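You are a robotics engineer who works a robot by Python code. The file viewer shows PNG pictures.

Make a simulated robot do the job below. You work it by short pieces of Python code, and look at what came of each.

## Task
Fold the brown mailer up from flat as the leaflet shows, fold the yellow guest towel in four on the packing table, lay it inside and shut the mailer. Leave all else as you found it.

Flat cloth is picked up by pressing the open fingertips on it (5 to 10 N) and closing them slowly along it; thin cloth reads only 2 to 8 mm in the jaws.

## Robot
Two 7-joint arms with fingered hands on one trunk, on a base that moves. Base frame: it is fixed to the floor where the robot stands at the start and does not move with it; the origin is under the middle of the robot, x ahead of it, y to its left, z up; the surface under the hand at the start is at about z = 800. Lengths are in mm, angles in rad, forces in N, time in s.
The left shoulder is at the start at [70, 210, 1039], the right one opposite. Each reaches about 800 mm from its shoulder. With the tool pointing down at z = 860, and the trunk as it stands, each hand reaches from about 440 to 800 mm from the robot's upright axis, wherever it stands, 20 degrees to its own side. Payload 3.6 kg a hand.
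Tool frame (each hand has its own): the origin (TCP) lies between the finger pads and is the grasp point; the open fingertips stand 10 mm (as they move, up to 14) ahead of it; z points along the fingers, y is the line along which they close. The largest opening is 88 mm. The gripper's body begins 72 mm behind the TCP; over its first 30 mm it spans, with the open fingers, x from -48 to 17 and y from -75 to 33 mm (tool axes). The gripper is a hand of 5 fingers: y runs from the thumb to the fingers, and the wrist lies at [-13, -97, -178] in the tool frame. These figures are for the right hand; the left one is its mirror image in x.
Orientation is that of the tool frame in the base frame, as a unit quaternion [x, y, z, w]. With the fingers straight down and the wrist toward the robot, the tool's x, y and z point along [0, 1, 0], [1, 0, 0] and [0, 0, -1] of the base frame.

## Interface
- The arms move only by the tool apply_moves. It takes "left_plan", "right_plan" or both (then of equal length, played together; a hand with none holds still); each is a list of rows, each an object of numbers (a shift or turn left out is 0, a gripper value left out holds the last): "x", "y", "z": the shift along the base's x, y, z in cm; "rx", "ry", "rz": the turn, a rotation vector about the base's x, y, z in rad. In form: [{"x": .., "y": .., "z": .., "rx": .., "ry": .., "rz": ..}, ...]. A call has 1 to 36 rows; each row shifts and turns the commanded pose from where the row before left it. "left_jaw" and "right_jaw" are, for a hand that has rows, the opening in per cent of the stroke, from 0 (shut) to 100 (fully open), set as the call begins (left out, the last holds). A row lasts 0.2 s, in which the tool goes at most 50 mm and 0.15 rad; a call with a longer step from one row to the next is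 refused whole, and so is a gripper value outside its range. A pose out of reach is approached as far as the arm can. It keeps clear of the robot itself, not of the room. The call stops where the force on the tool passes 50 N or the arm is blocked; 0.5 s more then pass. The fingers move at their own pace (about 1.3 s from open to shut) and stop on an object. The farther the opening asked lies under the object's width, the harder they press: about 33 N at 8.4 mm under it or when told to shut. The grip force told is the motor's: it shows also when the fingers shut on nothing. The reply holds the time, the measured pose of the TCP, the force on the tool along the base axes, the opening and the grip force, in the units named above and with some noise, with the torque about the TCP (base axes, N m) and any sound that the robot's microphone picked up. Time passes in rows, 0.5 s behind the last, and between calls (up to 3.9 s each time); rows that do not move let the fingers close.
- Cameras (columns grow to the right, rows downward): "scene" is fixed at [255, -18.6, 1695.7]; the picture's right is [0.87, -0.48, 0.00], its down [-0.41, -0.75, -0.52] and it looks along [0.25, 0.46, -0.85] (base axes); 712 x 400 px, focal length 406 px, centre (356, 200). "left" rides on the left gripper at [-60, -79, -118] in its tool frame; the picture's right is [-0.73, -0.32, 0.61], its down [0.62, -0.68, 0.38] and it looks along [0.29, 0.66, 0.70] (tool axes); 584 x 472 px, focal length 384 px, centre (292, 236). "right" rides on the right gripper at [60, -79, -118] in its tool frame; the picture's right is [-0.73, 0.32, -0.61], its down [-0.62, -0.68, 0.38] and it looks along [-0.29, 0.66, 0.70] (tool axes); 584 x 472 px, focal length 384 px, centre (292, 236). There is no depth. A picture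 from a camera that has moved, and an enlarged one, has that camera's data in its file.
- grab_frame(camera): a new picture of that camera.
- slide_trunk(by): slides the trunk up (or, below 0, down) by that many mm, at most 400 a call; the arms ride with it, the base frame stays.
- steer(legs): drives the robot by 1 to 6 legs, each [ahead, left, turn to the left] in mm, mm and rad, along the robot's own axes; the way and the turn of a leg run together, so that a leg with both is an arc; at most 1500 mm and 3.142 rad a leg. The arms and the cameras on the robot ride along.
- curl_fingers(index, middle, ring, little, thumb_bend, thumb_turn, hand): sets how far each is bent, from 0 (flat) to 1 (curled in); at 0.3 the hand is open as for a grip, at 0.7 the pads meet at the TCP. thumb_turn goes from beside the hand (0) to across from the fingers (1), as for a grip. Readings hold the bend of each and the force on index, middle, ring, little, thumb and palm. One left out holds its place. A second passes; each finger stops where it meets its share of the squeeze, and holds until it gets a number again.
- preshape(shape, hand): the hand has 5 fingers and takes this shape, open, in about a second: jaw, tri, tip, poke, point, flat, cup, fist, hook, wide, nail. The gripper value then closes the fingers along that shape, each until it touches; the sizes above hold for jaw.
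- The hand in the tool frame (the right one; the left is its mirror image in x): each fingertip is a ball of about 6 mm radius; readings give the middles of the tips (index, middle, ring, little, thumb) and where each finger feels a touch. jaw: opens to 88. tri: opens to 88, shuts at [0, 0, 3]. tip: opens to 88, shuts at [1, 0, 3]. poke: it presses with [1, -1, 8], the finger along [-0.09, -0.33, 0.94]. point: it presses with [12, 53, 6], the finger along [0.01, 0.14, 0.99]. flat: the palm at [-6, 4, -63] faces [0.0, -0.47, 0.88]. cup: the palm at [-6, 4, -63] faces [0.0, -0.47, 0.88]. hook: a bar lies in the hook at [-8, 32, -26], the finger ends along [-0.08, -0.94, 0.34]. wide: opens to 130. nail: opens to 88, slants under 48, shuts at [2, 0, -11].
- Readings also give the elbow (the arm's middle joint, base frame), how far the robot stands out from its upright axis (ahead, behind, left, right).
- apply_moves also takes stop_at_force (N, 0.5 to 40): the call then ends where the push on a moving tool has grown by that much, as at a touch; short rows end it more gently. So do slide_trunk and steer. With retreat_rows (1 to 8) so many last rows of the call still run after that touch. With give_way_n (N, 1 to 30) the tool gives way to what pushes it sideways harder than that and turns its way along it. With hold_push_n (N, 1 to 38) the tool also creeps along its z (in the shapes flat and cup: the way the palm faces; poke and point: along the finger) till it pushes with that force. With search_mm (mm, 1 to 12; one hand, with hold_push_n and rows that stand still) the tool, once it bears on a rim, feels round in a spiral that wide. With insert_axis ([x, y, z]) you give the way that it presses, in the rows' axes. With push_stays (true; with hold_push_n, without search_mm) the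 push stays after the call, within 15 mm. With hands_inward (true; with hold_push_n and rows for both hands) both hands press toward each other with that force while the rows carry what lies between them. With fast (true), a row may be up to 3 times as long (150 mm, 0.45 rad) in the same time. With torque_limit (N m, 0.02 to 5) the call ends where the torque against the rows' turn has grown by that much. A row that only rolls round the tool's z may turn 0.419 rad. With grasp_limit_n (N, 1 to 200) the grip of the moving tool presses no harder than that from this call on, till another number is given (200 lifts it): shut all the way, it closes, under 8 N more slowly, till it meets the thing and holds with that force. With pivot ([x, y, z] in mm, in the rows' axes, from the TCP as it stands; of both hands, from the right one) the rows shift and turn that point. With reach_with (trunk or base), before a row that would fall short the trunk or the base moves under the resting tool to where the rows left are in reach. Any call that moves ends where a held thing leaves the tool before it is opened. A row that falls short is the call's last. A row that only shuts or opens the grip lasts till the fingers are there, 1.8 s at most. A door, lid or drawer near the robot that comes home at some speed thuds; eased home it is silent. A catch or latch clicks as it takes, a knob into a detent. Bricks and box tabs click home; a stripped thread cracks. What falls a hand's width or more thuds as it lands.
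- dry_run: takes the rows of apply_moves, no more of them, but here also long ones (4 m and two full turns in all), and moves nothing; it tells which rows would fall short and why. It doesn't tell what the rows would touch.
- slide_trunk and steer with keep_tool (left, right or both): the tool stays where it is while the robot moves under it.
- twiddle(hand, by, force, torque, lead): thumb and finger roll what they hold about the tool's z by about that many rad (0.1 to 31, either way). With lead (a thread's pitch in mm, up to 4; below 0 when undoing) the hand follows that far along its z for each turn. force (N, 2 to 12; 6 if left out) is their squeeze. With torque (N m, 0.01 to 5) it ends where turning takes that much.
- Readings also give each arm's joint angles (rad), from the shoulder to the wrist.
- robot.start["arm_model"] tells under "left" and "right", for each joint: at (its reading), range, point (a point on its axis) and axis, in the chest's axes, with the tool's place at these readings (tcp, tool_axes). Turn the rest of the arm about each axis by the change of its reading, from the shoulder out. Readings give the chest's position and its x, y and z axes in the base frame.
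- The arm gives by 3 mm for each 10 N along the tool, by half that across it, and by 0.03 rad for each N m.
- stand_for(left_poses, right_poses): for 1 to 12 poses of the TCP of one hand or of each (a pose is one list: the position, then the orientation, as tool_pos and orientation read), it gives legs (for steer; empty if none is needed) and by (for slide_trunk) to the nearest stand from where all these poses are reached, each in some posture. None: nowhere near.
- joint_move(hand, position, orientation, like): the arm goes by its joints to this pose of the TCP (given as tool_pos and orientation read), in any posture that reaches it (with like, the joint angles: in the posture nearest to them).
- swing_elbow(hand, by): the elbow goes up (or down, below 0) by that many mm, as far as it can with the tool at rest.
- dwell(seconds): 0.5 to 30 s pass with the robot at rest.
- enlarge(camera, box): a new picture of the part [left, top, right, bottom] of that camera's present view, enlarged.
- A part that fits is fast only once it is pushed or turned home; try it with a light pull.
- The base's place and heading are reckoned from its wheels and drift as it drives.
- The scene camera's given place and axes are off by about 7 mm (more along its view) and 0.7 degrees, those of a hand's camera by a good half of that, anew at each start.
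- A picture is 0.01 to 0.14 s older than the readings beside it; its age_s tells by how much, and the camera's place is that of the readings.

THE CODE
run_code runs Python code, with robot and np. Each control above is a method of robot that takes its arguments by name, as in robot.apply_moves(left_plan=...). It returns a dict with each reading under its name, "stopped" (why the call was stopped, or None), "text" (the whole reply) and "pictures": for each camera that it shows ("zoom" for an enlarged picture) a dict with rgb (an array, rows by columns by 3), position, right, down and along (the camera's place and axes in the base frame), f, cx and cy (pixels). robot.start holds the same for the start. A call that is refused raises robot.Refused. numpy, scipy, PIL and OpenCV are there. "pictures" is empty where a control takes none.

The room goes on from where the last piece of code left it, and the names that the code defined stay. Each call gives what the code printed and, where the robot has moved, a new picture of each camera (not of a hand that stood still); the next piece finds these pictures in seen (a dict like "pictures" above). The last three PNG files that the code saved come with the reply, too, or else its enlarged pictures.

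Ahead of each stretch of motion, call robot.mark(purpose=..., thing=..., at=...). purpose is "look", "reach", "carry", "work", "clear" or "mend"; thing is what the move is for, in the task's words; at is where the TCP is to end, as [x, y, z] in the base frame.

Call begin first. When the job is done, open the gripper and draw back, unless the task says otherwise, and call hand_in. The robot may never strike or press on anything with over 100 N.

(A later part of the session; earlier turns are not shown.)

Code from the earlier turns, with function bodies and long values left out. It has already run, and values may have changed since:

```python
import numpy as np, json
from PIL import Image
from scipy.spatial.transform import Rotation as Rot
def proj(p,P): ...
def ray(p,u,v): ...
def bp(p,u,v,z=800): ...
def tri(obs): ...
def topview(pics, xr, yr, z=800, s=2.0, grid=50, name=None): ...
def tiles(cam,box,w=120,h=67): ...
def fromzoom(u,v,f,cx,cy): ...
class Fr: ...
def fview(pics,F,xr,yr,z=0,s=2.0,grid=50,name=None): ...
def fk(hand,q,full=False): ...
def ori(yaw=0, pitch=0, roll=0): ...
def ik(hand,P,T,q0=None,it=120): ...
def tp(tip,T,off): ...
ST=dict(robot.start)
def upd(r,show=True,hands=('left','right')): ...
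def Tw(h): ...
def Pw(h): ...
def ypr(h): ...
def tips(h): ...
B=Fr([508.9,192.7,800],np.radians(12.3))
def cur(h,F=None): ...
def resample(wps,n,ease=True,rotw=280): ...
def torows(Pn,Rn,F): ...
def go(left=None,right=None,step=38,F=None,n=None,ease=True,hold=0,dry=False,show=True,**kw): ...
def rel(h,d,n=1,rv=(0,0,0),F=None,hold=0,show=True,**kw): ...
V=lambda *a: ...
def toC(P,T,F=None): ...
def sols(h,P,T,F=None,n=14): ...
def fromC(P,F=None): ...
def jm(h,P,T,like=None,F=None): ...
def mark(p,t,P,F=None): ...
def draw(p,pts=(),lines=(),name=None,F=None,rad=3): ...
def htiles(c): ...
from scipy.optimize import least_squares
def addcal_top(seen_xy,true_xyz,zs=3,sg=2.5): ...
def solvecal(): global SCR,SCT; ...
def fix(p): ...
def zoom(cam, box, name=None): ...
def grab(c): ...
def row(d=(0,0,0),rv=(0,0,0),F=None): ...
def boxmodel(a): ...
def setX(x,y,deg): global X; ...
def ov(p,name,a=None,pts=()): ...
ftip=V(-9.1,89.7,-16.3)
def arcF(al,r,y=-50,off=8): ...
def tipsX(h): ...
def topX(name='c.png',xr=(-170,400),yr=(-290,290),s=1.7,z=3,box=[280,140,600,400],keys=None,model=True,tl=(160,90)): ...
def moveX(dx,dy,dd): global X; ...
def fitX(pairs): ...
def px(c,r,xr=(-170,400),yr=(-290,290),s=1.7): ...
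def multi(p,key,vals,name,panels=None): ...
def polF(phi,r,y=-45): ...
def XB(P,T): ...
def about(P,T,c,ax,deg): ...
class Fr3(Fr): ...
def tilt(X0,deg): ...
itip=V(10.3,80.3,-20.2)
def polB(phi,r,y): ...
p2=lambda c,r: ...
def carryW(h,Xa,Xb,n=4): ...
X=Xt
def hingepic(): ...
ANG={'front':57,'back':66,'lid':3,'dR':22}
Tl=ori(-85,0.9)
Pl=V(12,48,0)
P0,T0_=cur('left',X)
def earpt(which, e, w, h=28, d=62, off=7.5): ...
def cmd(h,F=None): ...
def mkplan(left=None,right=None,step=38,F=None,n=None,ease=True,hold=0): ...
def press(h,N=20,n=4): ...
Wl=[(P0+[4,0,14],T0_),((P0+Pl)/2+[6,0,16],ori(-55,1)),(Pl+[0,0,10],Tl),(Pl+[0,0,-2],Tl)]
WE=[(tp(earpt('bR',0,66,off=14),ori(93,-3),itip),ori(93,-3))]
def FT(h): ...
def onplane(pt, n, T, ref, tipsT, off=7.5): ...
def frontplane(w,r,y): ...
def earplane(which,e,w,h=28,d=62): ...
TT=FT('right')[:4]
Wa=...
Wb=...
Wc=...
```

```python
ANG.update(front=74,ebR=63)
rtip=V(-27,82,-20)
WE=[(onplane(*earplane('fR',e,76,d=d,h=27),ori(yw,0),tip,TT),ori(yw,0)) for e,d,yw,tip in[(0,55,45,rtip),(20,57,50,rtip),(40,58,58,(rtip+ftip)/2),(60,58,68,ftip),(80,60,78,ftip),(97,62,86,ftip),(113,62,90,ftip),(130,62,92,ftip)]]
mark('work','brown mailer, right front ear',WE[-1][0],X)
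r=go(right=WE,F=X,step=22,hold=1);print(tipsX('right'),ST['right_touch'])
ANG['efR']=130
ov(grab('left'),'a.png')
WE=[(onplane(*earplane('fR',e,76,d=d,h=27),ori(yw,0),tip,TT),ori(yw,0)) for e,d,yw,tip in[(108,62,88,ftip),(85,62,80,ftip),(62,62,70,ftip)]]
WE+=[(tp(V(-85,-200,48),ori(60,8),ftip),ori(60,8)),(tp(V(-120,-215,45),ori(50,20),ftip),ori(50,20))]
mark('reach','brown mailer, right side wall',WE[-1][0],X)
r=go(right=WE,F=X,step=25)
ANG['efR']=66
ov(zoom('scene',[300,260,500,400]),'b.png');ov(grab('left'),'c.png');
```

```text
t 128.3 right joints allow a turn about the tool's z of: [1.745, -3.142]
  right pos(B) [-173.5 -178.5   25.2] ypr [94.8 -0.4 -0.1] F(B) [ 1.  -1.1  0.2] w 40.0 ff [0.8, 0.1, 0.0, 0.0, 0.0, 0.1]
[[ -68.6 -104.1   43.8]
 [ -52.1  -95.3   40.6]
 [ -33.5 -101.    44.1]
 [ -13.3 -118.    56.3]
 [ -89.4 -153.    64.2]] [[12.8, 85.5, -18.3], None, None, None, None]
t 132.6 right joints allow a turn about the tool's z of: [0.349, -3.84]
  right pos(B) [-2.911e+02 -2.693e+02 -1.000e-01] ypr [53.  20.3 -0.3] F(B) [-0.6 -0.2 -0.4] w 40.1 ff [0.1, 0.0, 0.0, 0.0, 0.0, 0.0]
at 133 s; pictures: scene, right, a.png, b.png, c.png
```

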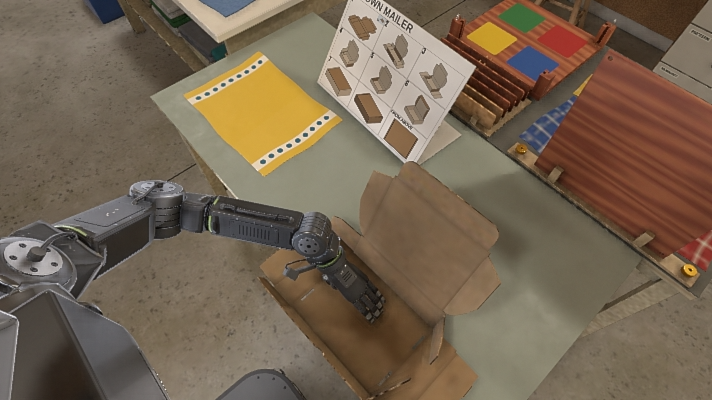

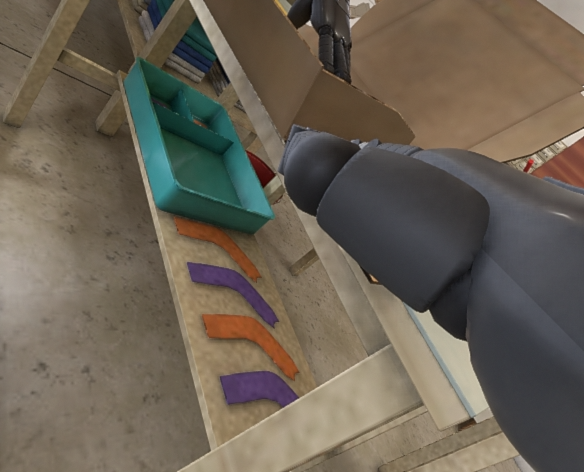

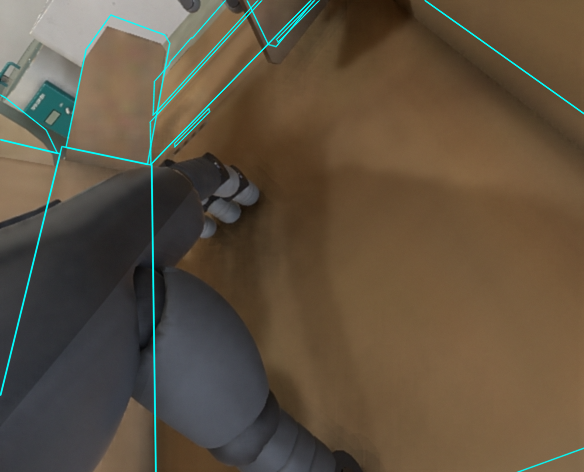

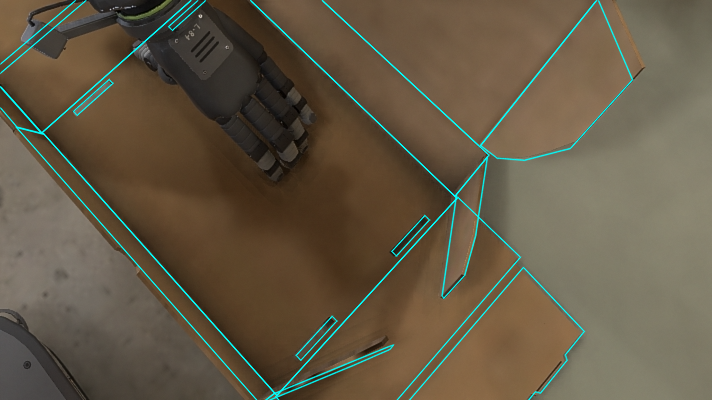

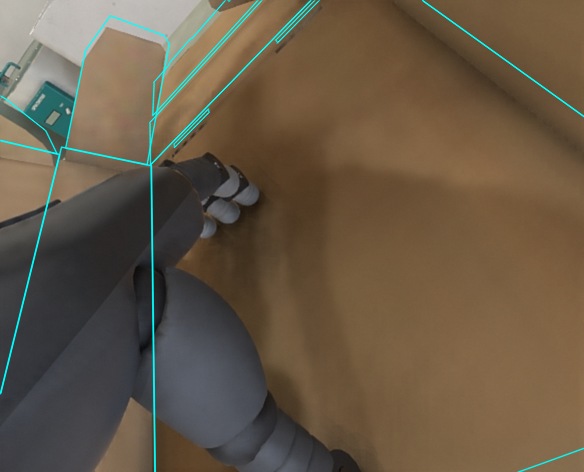

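```python
ANG.update(front=70,efR=70)
r=upd(robot.preshape(shape='wide',hand='right'),hands=['right'])
wtip=V(-9.7,70.6,-10.8)
WT=np.array([[4.5,69.9,-12.0],[-9.7,70.6,-10.8],[-23.1,70.7,-13.6],[-39.6,65.2,-31.5],[0,-70.6,-12.6]])
def sidept(o,r,x,s=-1,off=7.5):
    a=np.radians(o);return V(x,s*(128+r*np.cos(a)+off*np.sin(a)),1.9+r*np.sin(a)-off*np.cos(a))
WS=[(tp(V(-128,-222,-5),ori(45,28),wtip),ori(45,28)),(tp(V(-112,-220,-24),ori(45,30),wtip),ori(45,30)),(tp(V(-80,-220,-24),ori(45,30),wtip),ori(45,30))]
WS2=[(tp(sidept(o,r_,x),ori(yw,pt),wtip),ori(yw,pt)) for o,r_,x,yw,pt in[(0,93,-76,47,30),(15,94,-72,52,30),(30,96,-62,60,28),(43,98,-45,70,25),(55,100,-25,80,22)]]
go(right=WS+WS2,F=X,dry=True,step=20)
for P,T in WS+WS2: print(np.round(P+WT@T.T).astype(int).tolist(),'wrist',np.round(P+T@V(-13,-97,-178)),'cam',np.round(P+T@V(60,-79,-118)))
print(np.round(X.l(B.w([[-162,-120,0],[-162,-260,0],[-162,260,0]]))))
```

```text
t 133.5 
  right pos(B) [-291.  -269.2    0. ] ypr [53.1 20.3 -0.3] F(B) [0.4 0.3 0.1] w 108.4 ff [0.1, 0.1, 0.0, 0.1, 0.0, 0.0]
DRY 16 every row is in reach
right fingertips at the last pose, as now bent (base frame): [[399.0, -19.0, 882.0], [412.0, -15.0, 880.0], [427.0, -16.0, 883.0], [444.0, -28.0, 897.0], [409.0, -145.0, 827.0]]
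[[-139, -213, -4], [-128, -222, -5], [-119, -232, -2], [-117, -253, 11], [-224, -304, -70]] wrist [-286. -384.   64.] cam [-306. -302.   19.]
[[-123, -211, -23], [-112, -220, -24], [-103, -230, -22], [-101, -252, -9], [-206, -300, -93]] wrist [-271. -384.   37.] cam [-291. -300.   -6.]
[[-91, -211, -23], [-80, -220, -24], [-71, -230, -22], [-69, -252, -9], [-174, -300, -93]] wrist [-239. -384.   37.] cam [-259. -300.   -6.]
[[-87, -212, -5], [-76, -221, -6], [-67, -231, -3], [-64, -252, 10], [-167, -304, -75]] wrist [-230. -391.   55.] cam [-252. -307.   12.]
[[-84, -213, 20], [-72, -221, 19], [-62, -230, 21], [-58, -251, 34], [-155, -312, -50]] wrist [-210. -403.   80.] cam [-240. -322.   37.]
[[-75, -209, 44], [-62, -215, 43], [-51, -223, 46], [-43, -242, 59], [-133, -319, -21]] wrist [-172. -413.  112.] cam [-214. -338.   68.]
[[-59, -201, 64], [-45, -205, 63], [-33, -210, 66], [-22, -228, 80], [-98, -322, 5]] wrist [-118. -415.  144.] cam [-172. -351.   97.]
[[-39, -190, 80], [-25, -192, 80], [-12, -195, 82], [2, -209, 97], [-57, -319, 28]] wrist [ -60. -407.  172.] cam [-125. -356.  123.]
[[ -43. -126.    0.]
 [ -50. -266.    0.]
 [ -24.  253.    0.]]
at 134 s; pictures: scene, right
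```

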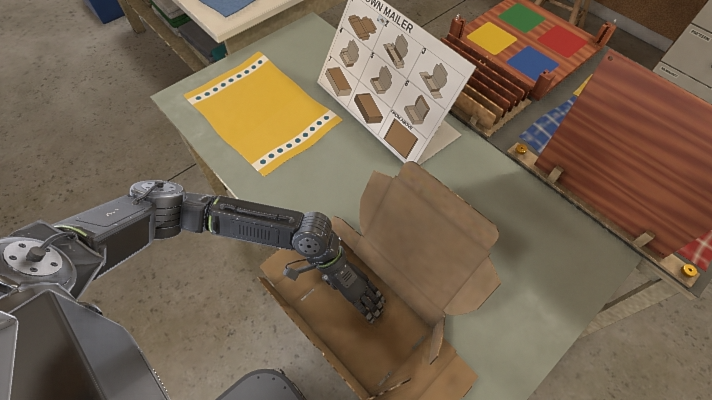

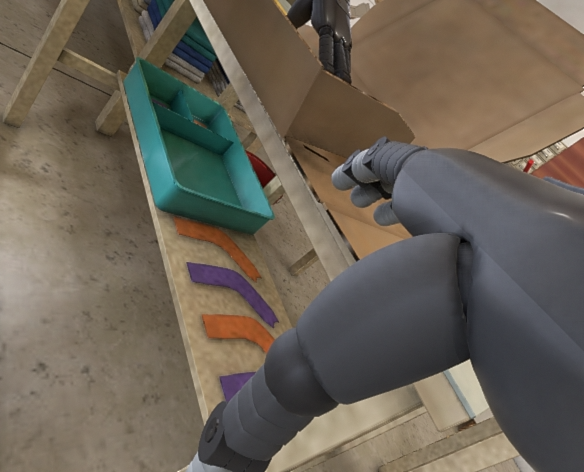

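```python
WS=[(tp(V(-128,-216,-5),ori(45,28),wtip),ori(45,28)),(tp(V(-112,-213,-24),ori(45,30),wtip),ori(45,30)),(tp(V(-81,-212,-24),ori(45,30),wtip),ori(45,30))]
WS2=[(tp(sidept(o,r_,x),ori(yw,pt),wtip),ori(yw,pt)) for o,r_,x,yw,pt in[(0,85,-77,47,30),(15,88,-72,52,30),(30,92,-62,60,28),(43,96,-45,70,25),(55,100,-25,80,22)]]
r=go(right=WS,F=X,step=22,show=False)
mark('work','brown mailer, right side wall',WS2[-1][0],X)
r=go(right=WS2,F=X,step=17,hold=1);print(tipsX('right'),ST['right_touch'])
ANG.update(oR=60,efR=76,ebR=72)
ov(zoom('scene',[300,260,500,400]),'a.png');ov(grab('right'),'b.png');ov(grab('left'),'c.png');
```

```text
t 138.5 right joints allow a turn about the tool's z of: [0.873, -2.094]
  right pos(B) [-156.9 -246.3   42.1] ypr [82.8 22.3  0. ] F(B) [-0.6 -1.4 -1.2] w 129.9 ff [0.0, 1.3, 0.0, 0.0, 0.0, 0.0]
[[ -38.6 -191.5   79.9]
 [ -24.7 -193.9   79.4]
 [ -10.2 -196.3   82.1]
 [   3.  -212.    97.3]
 [ -56.2 -321.8   27.2]] [None, [-8.0, 79.7, -24.9], None, None, None]
at 138 s; pictures: scene, right, a.png, b.png, c.png
```

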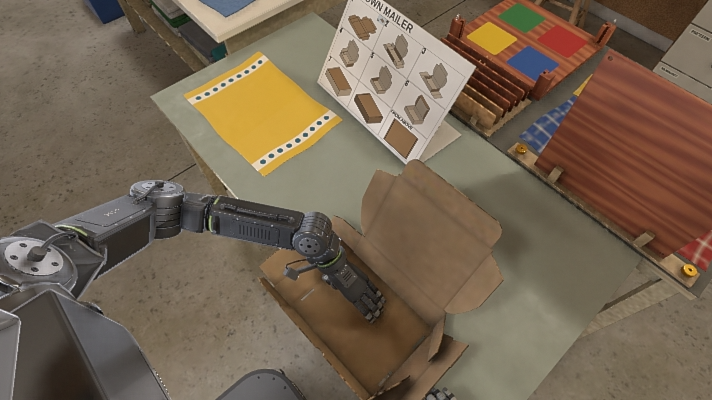

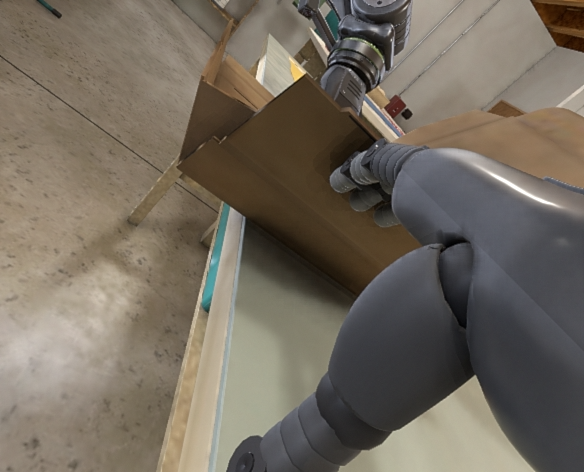

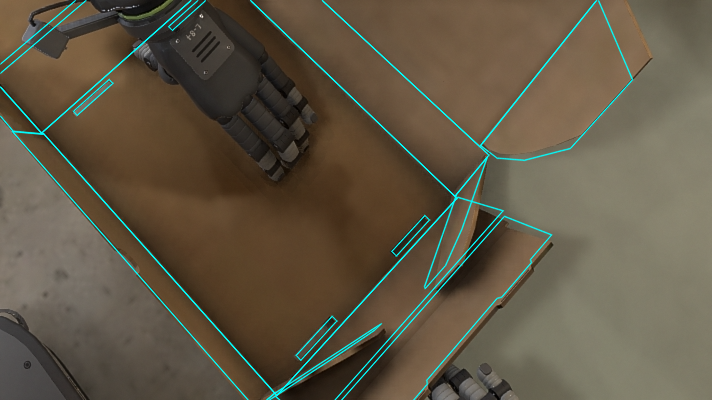

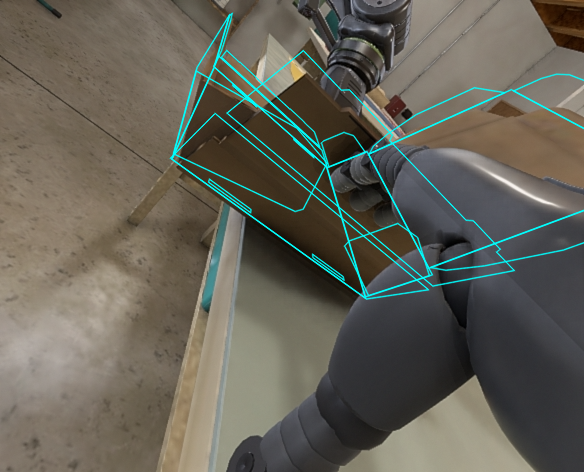

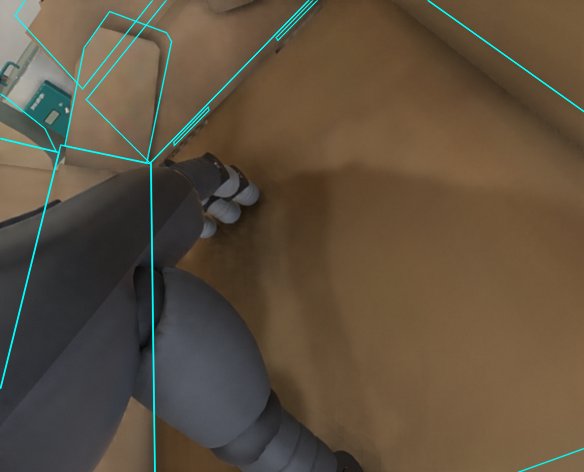

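```python
jtip=V(-9.5,29,7)
T1=ori(90,32)
W=[(tp(sidept(74,104,-2),T1,jtip),T1)]
mark('work','brown mailer, right side wall',W[-1][0],X)
r=go(right=W,F=X,n=6,hold=2,right_jaw=36,ease=False);print(tipsX('right'),ST['right_fingertips'],ST['right_bend'],ST['right_touch'])
ANG.update(oR=78,efR=84,ebR=82)
ov(zoom('scene',[300,260,500,400]),'a.png');ov(grab('right'),'b.png');
```

```text
t 140.6 right joints allow a turn about the tool's z of: [1.047, -1.571]
  right pos(B) [-126.2 -187.    92.2] ypr [92.8 32.  -0. ] F(B) [-0.1 -0.7 -0.5] w 30.4 ff [0.1, 1.3, 0.0, 0.1, 0.0, 0.1]
[[ -16.2 -179.4   99.1]
 [  -1.7 -175.2  101.9]
 [  12.6 -169.8  108.3]
 [  25.6 -173.6  118.9]
 [ -10.9 -203.4   87.3]] [[5.7, 16.8, 2.4], [-8.8, 21.9, 2.2], [-23.1, 29.9, -0.3], [-36.1, 32.3, -11.3], [0.4, -9.8, -0.3]] [0.62, 0.56, 0.49, 0.49, 0.61, 1.0] [None, [-9.0, 40.0, -4.4], None, None, None]
at 141 s; pictures: scene, right, a.png, b.png
```

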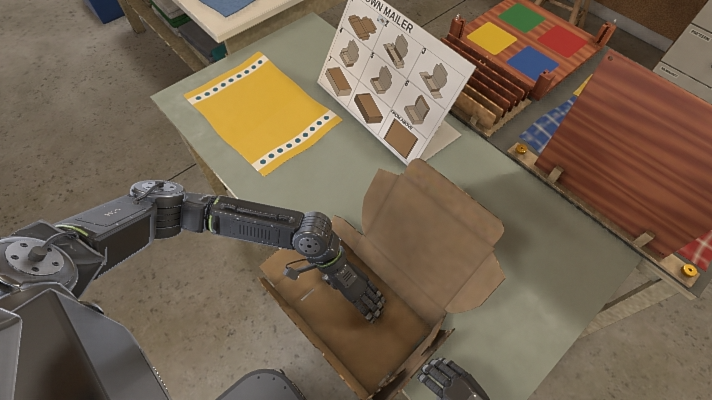

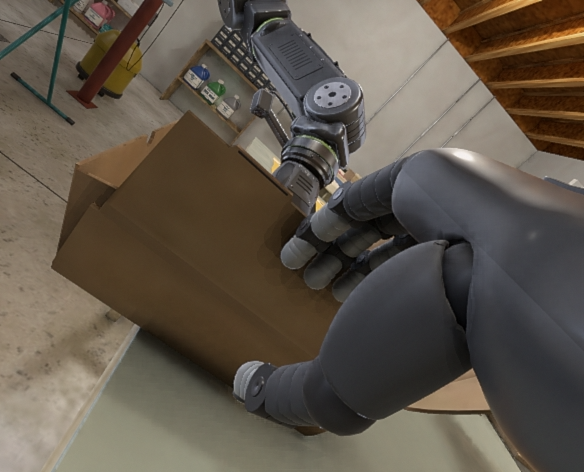

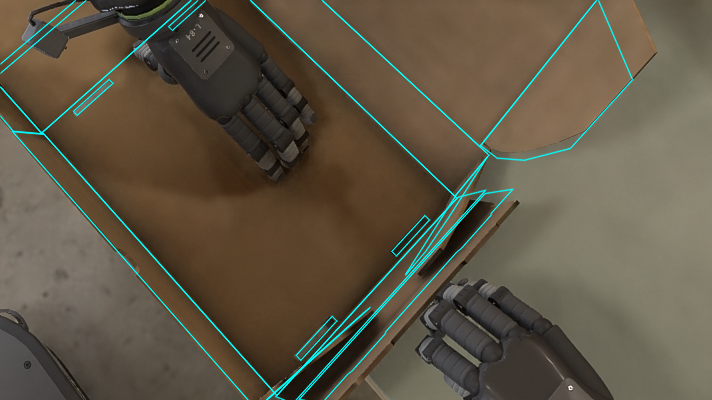

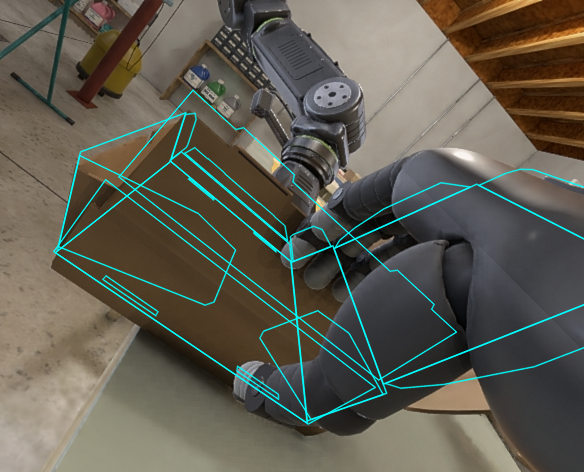

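```python
W=[(tp(V(0,-143,105),T1,jtip),T1)]
r=go(right=W,F=X,n=4,hold=2,right_jaw=56,ease=False);print(tipsX('right'),ST['right_fingertips'],ST['right_bend'],ST['right_touch'])
ANG.update(oR=90,efR=90,ebR=90,front=68,back=63)
ov(zoom('scene',[340,290,500,400]),'a.png');ov(grab('right'),'b.png');ov(grab('left'),'c.png');
```

```text
t 142.8 right joints allow a turn about the tool's z of: [0.873, -1.745]
  right pos(B) [-127.9 -161.3   93.8] ypr [92.8 32.  -0. ] F(B) [-0.3 -0.3 -0.6] w 72.2 ff [1.2, 0.1, 0.1, 0.0, 0.0, 0.0]
[[ -15.5 -131.5  113.8]
 [  -2.1 -132.1  113.9]
 [  12.5 -132.9  116.7]
 [  25.2 -140.   127.6]
 [ -10.7 -203.8   69.5]] [[4.6, 42.5, 3.0], [-8.8, 42.1, 2.6], [-23.4, 42.9, -0.2], [-36.1, 42.7, -13.2], [-0.2, -42.3, 2.3]] [0.37, 0.37, 0.37, 0.37, 0.38, 0.98] [[8.1, 45.9, 9.0], None, None, None, None]
at 143 s; pictures: scene, right, a.png, b.png, c.png
```

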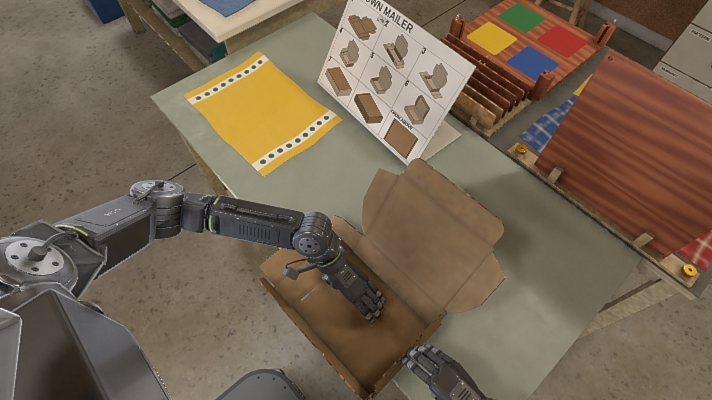

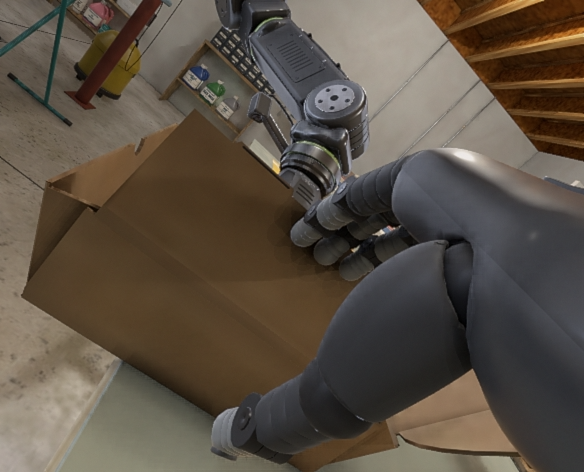

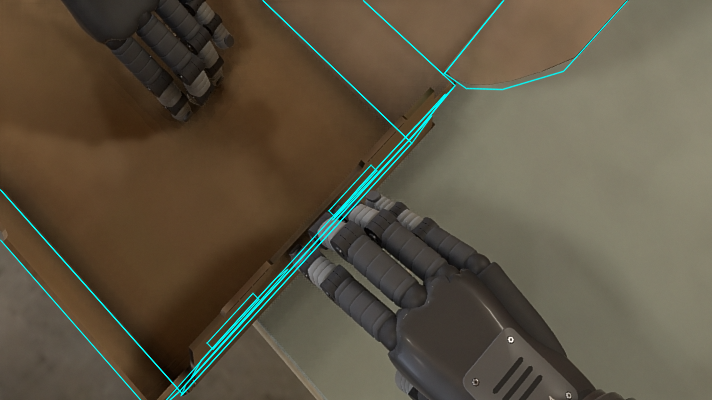

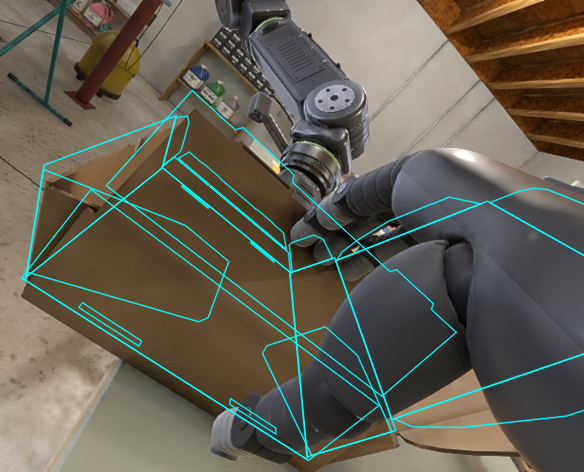

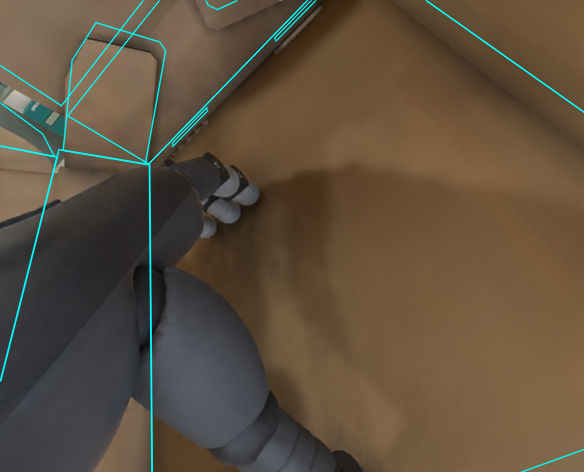

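```python
jt=V(-8.8,42.2,2.7)
T2=ori(90,26)
W=[(tp(V(-2,-118,112),ori(90,29),jt),ori(90,29)),(tp(V(-2,-102,106),T2,jt),T2)]
r=go(right=W,F=X,n=5,hold=2,ease=False);print(tipsX('right'),ST['right_touch'])
ANG.update(oR=97,sR=10,iR=15,efR=100,ebR=100)
ov(zoom('scene',[340,290,500,400]),'a.png');zoom('scene',[360,310,460,400],'b.png');zoom('left',[30,0,330,180],'c.png');
```

```text
t 144.6 right joints allow a turn about the tool's z of: [0.873, -2.094]
  right pos(B) [-129.7 -133.8   90.8] ypr [92.8 26.3  0. ] F(B) [-1.1 -1.3  1.5] w 72.0 ff [3.2, 0.1, 0.0, 0.0, 0.0, 0.0]
[[ -16.  -102.3  106.9]
 [  -1.9 -101.9  106.5]
 [  12.1 -103.3  109.9]
 [  24.8 -109.2  121.5]
 [ -11.1 -178.6   70. ]] [[8.7, 46.1, 9.2], None, None, None, None]
at 145 s; pictures: scene, right, a.png, b.png, c.png
```

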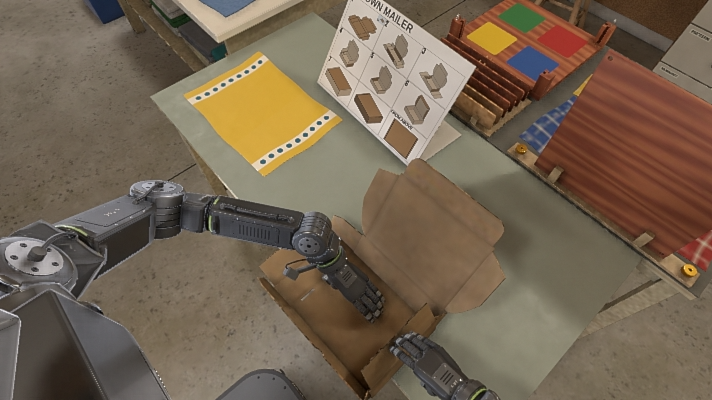

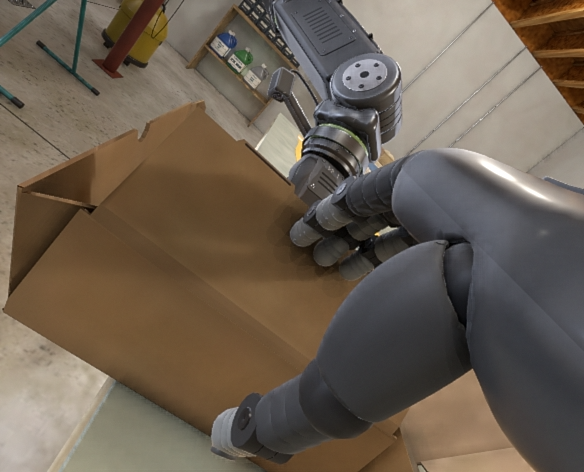

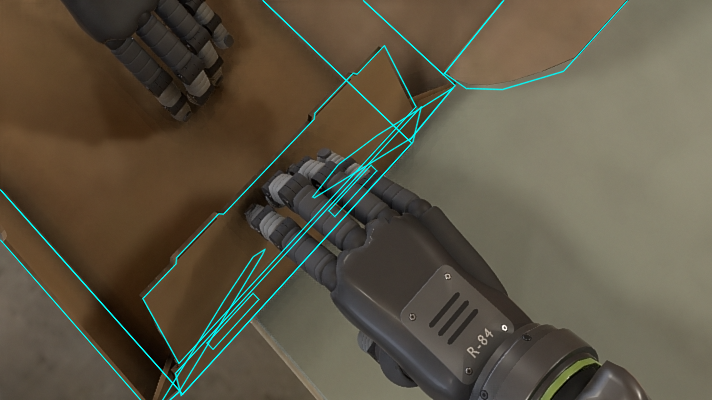

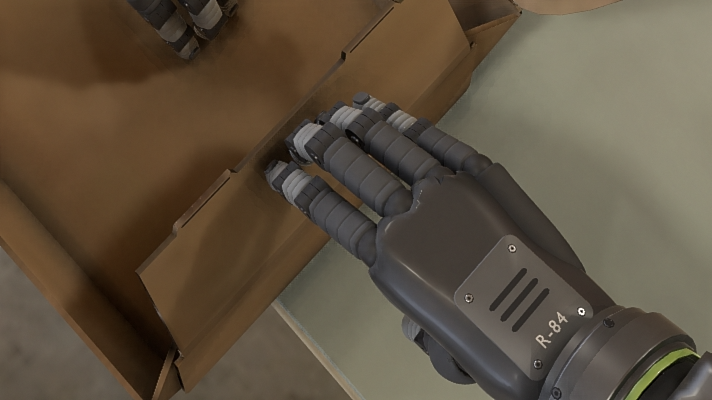

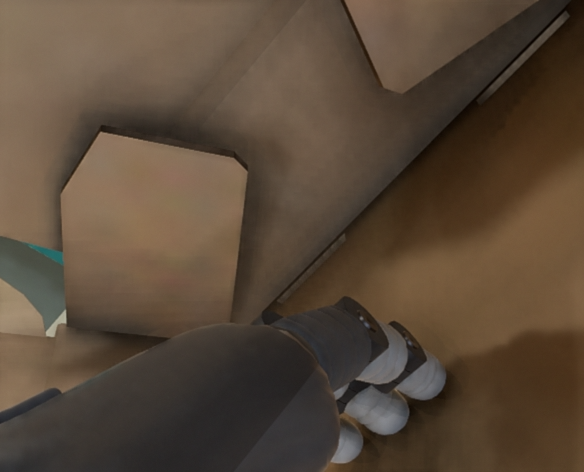

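```python
W=[(tp(V(-2,y,z),ori(90,pt),jt),ori(90,pt)) for y,z,pt in[(-93,99,23),(-86,90,20),(-81,80,17)]]
r=go(right=W,F=X,n=6,hold=3,ease=False);print(tipsX('right'),ST['right_touch'],ST['right_mean force'])
ANG.update(oR=95,sR=35,iR=37,efR=112,ebR=112,front=70,back=68)
ov(zoom('scene',[340,290,500,400]),'a.png');ov(grab('right'),'b.png');zoom('left',[30,0,330,180],'c.png');
```

```text
t 147.0 right joints allow a turn about the tool's z of: [1.745, -2.443]
  right pos(B) [-129.9 -112.2   73.9] ypr [92.7 17.5  0. ] F(B) [-0.4 -2.4  5.5] w 72.0 ff [0.0, 5.5, 0.0, 0.0, 0.0, 0.0]
[[ -15.   -78.6   83.8]
 [  -1.3  -78.1   84.4]
 [  13.   -79.3   87. ]
 [  25.7  -83.4   99.3]
 [ -10.4 -159.7   59. ]] [None, [-7.9, 43.9, 9.2], None, None, None] [-0.23, -1.65, 5.5]
at 147 s; pictures: scene, right, a.png, b.png, c.png
```

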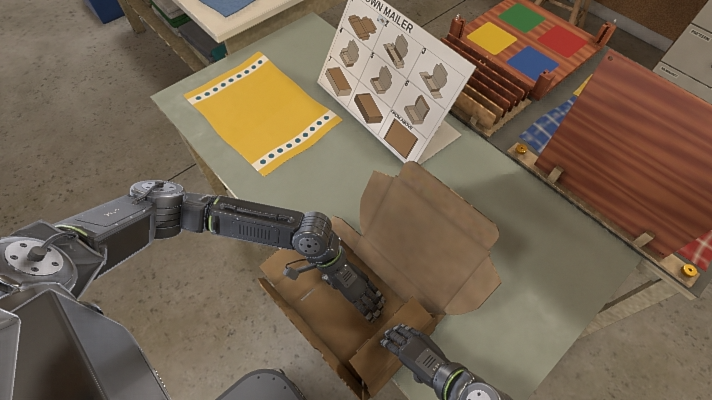

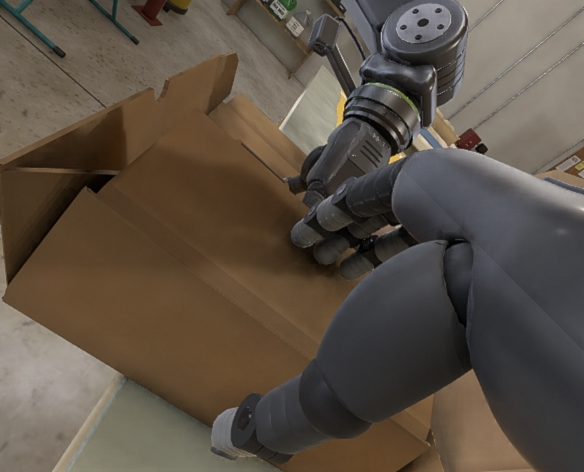

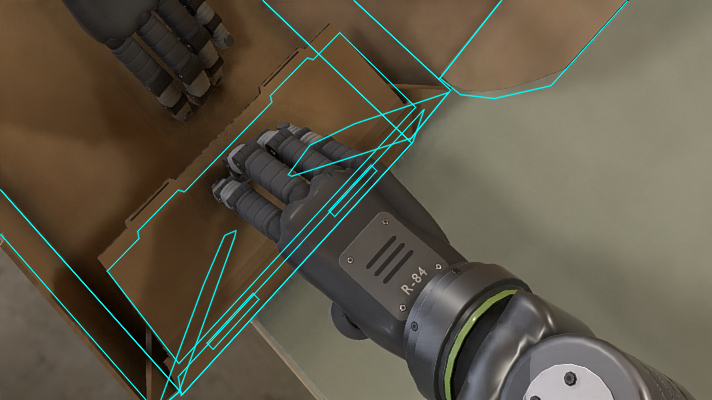

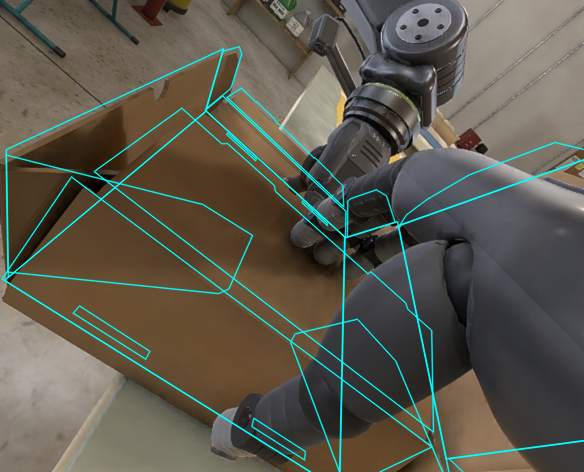

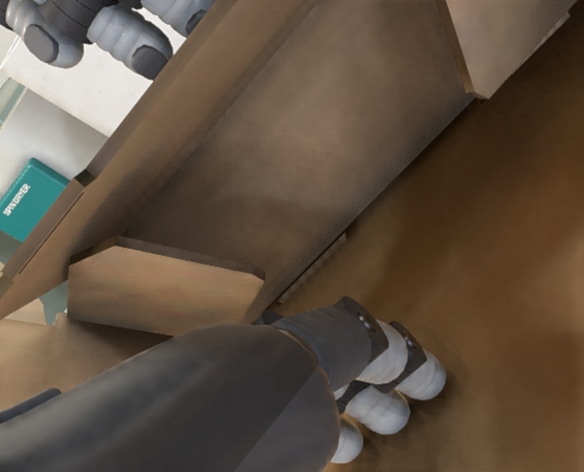

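```python
zl=zoom('left',[30,0,330,180]);zs=zoom('scene',[340,300,470,400],'a.png');zr=zoom('right',[0,40,330,330],'b.png');gl=zoom('left',[250,0,584,200],'c.png')
```

```text
at 147 s; pictures: a.png, b.png, c.png
```

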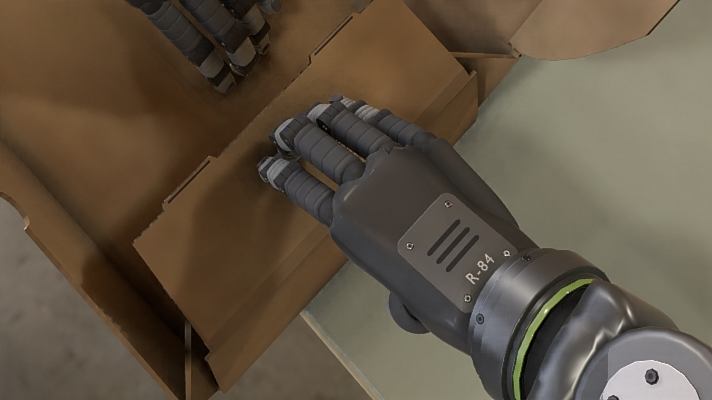

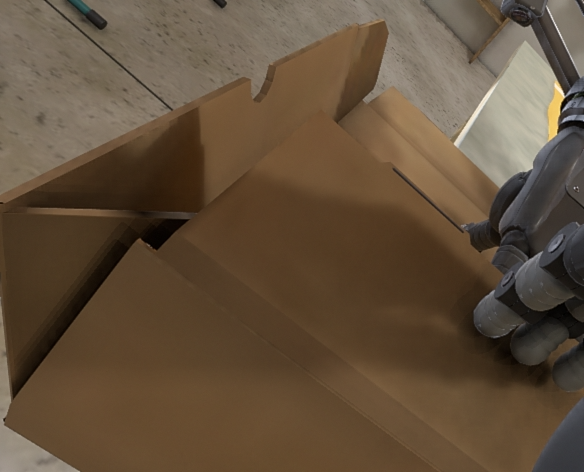

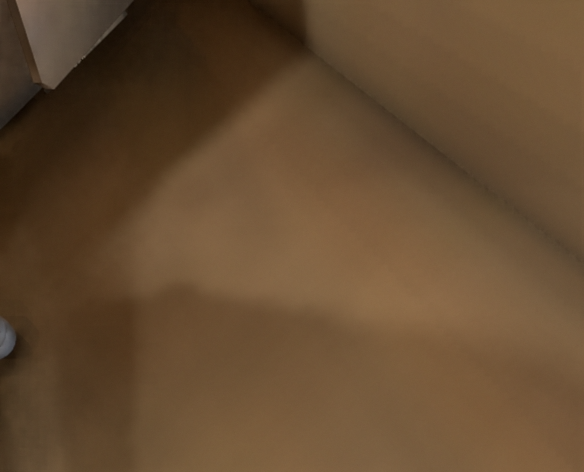

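```python
CAMC={'left':np.zeros(6),'right':np.zeros(6)}
def corr(p,c):
    A=np.stack([p['right'],p['down'],p['along']],1);A2=A@Rot.from_rotvec(c[:3]).as_matrix()
    return dict(p,right=A2[:,0],down=A2[:,1],along=A2[:,2],position=p['position']+A@c[3:])
def fit(obs,keys,pose=False,cams=(),apply=True,sg_pose=(3,3,1)):
    global X
    # obs: (picture, cam name or None, (u,v), panel, i) vertex, or (..., panel,(i,j)) edge
    def unpack(x):
        a=dict(ANG,**dict(zip(keys,x[:len(keys)])));k=len(keys);F=X
        if pose: F=Fr(X.w([x[k],x[k+1],0]),X.a+np.radians(x[k+2]));k+=3
        cc={}
        for c in cams: cc[c]=x[k:k+6];k+=6
        return a,F,cc
    def res(x,pr=True):
        a,F,cc=unpack(x);M=boxmodel(a);o=[]
        for p,c,(u,v),key,i in obs:
            q=corr(p,cc[c]) if c in cc else p
            d=ray(q,u,v)
            if np.isscalar(i):
                e=F.w(M[key][i])-q['position'];o+=list(np.cross(d,e)@np.stack([q['right'],q['down']],1))
            else:
                A,Bq=F.w(M[key][i[0]]),F.w(M[key][i[1]]);n=np.cross(d,Bq-A);n/=np.linalg.norm(n);o+=[(A-q['position'])@n,0]
        o=np.array(o)/1.5
        if not pr: return o.reshape(-1,2)*1.5
        pri=[(x[:len(keys)]-x0[:len(keys)])/30]
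        if pose: pri.append(x[len(keys):len(keys)+3]/np.array(sg_pose))
        for c in cc.values(): pri.append(np.r_[c[:3]/0.008,c[3:]/3])
        return np.r_[o,np.concatenate(pri)]
    x0=np.r_[[ANG.get(k,0.) for k in keys],np.zeros(3*pose+6*len(cams))].astype(float)
    s=least_squares(res,x0);a,F,cc=unpack(s.x)
    print({k:round(float(a[k]),1) for k in keys},'pose',np.round(X.l(F.o),1),round(np.degrees(F.a-X.a),2),{c:(np.round(np.degrees(v[:3]),2),np.round(v[3:],1)) for c,v in cc.items()})
    print('res',np.round(np.linalg.norm(res(s.x,False),axis=1),1))
    if apply: ANG.update({k:float(a[k]) for k in keys});X=F
    return cc
obs=[(zs,None,(133,243),'iR',1),(zs,None,(205,359),'oR',1),(zs,None,(476,71),'oR',2),(zs,None,(221,394),'oR',0),(zs,None,(519,57),'back',1),
(zs,None,(450,53),'ebR',(4,5)),(zs,None,(188,322),'efR',(4,5)),(zs,None,(188,398),'efR',(4,5)),(zs,None,(30,232),'front',(1,2)),(zs,None,(172,398),'front',(1,2)),
(zs,None,(163,203),'iR',3),(zs,None,(208,157),'iR',4),(zs,None,(310,57),'iR',7),(zs,None,(352,13),'iR',8),
(zr,'right',(3,208),'front',1),(zr,'right',(140,240),'oR',1),(zr,'right',(6,420),'oR',0),(zr,'right',(320,111),'iR',1),(zr,'right',(194,215),'efR',(4,5)),(zr,'right',(358,25),'front',2),(zr,'right',(240,80),'front',(1,2)),
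(zl,'left',(263,274),'ebR',2),(zl,'left',(119,241),'ebR',3),(zl,'left',(70,260),'ebR',4),(zl,'left',(472,94),'efR',2),(zl,'left',(441,2),'efR',(2,3)),
(zl,'left',(281,305),'slotR1',1),(zl,'left',(346,238),'slotR1',0),(gl,'left',(310,55),'base',(0,3)),(gl,'left',(580,257),'base',(0,3))]
cc=fit(obs,['oR','sR','iR','efR','ebR','front','back'],pose=True,cams=('left','right'))
```

```text
{'oR': 102.4, 'sR': 27.4, 'iR': 30.7, 'efR': 134.8, 'ebR': 130.4, 'front': 67.4, 'back': 65.3} pose [-0.6  1.4  0. ] -0.13 {'left': (array([ 0.4 ,  0.11, -0.09]), array([ 1.3, -4.9, -4.4])), 'right': (array([0.2 , 0.12, 0.35]), array([-1.5, -5.8,  0.8]))}
res [1.6 0.6 0.7 0.3 0.7 1.2 0.5 0.7 0.5 0.4 0.8 0.6 2.  0.6 1.2 0.6 1.6 1.1
 0.3 0.6 0.9 1.6 0.5 1.2 1.3 0.4 0.7 0.5 1.6 0. ]
at 147 s; pictures: none, as the robot has not moved
```

```python
CAMC.update(cc)
def zoom(cam, box, name=None):
    z=robot.enlarge(camera=cam, box=[int(round(b)) for b in box])['pictures']['zoom']
    z=fix(z) if cam=='scene' else corr(z,CAMC[cam])
    if name: Image.fromarray(z['rgb']).save(name)
    return z
def grab(cam):
    z=robot.grab_frame(camera=cam)['pictures'][cam]
    return fix(z) if cam=='scene' else corr(z,CAMC[cam])
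mark('mend','brown mailer, right side wall',cur('right',X)[0]+[0,-11,0],X)
r=rel('right',(0,-11,0.5),n=3,F=X,hold=3);print(tipsX('right'),ST['right_touch'],ST['right_mean force'])
ov(zoom('scene',[340,300,470,400]),'a.png');ov(zoom('right',[0,40,330,330]),'b.png');ov(zoom('left',[30,0,330,180]),'c.png');
```

```text
t 148.5 right joints allow a turn about the tool's z of: [1.92, -2.443]
  right pos(B) [-128.6 -123.7   71.4] ypr [92.7 17.4  0. ] F(B) [0.3 0.3 5.1] w 71.5 ff [0.1, 4.2, 0.0, 0.0, 0.1, 0.0]
[[ -13.5  -91.6   81.3]
 [   0.3  -91.6   81.1]
 [  14.5  -92.2   84.4]
 [  27.2  -96.2   96.8]
 [  -8.7 -172.7   56.6]] [None, [-7.9, 43.7, 9.5], None, None, None] [0.41, 0.0, 4.29]
at 149 s; pictures: scene, right, a.png, b.png, c.png
```

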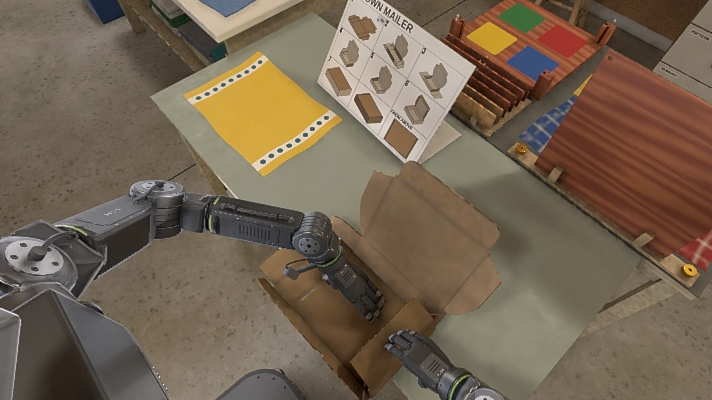

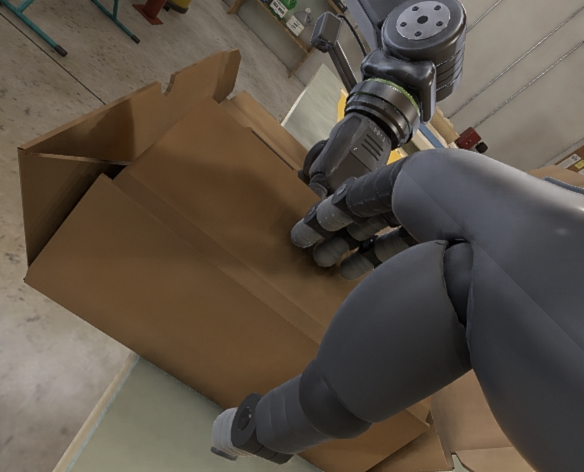

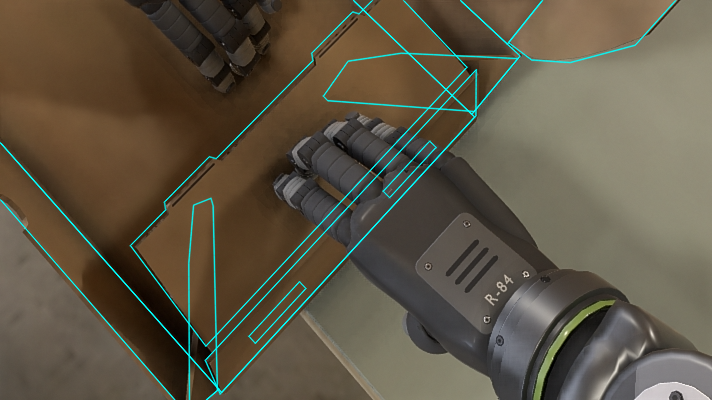

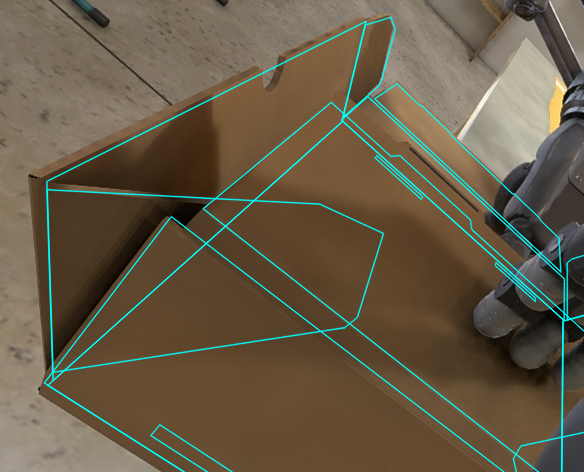

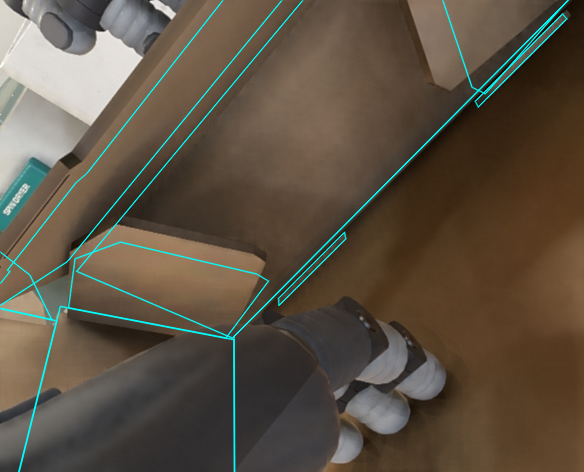

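```python
ANG.update(oR=101,sR=25,iR=28,efR=127,ebR=125)
Tl=ori(-85,3)
litip=V(-10.3,80.3,-20.2)
P0,T0_=cmd('left',X)
mark('mend','brown mailer, right rear ear',tp(V(55,-30,52),Tl,litip),X)
r=go(left=[(P0+[0,0,20],T0_),(tp(V(40,-22,62),Tl,litip),Tl)],F=X,step=25)
r=upd(robot.curl_fingers(index=0,middle=1,ring=1,little=1,thumb_turn=0,thumb_bend=0.3,hand='left'),hands=['left'])
r=upd(robot.dwell(seconds=0.8),hands=['left','right'])
print(ST['left_fingertips'],ST['left_bend']);print(tipsX('left'))
ov(zoom('scene',[300,240,500,400]),'a.png');ov(grab('left'),'b.png');
```

```text
t 150.7 left joints allow a turn about the tool's z of: [2.443, -1.396]
  left pos(B) [-87.1  69.8  36.5] ypr [-82.2   2.7  -0. ] F(B) [-0.4  0.2 -0.1] w 130.0 ff [0.0, 0.1, 0.0, 0.0, 0.1, 0.0]
t 152.0 
  left pos(B) [-87.3  69.7  36.4] ypr [-82.2   2.7  -0. ] F(B) [-0.8  1.   0.7] w 121.8 ff [0.0, 0.0, 0.0, 0.1, 0.0, 0.0]
t 152.8 
  left pos(B) [-87.3  69.7  36.3] ypr [-82.2   2.7  -0. ] F(B) [-0.4  0.5  0. ] w 125.1 ff [0.0, 0.0, 0.0, 0.1, 0.1, 0.0]
  right pos(B) [-128.3 -124.1   71. ] ypr [92.7 17.4  0. ] F(B) [-1.5 -2.4  4.1] w 72.2 ff [0.1, 4.7, 0.1, 0.0, 0.0, 0.0]
[[-9.4, 80.3, -20.2], [8.1, -12.4, -34.4], [19.0, -19.3, -35.7], [28.0, -14.7, -27.7], [-86.6, -32.2, -50.8]] [0.0, 0.92, 0.9, 0.84, 0.31, 0.15]
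[[ 39.1 -21.5  60.2]
 [ 48.3  72.9  70.1]
 [ 58.5  80.8  71.1]
 [ 67.9  76.6  63.3]
 [-47.9  85.   85.6]]
at 153 s; pictures: scene, left, a.png, b.png
```

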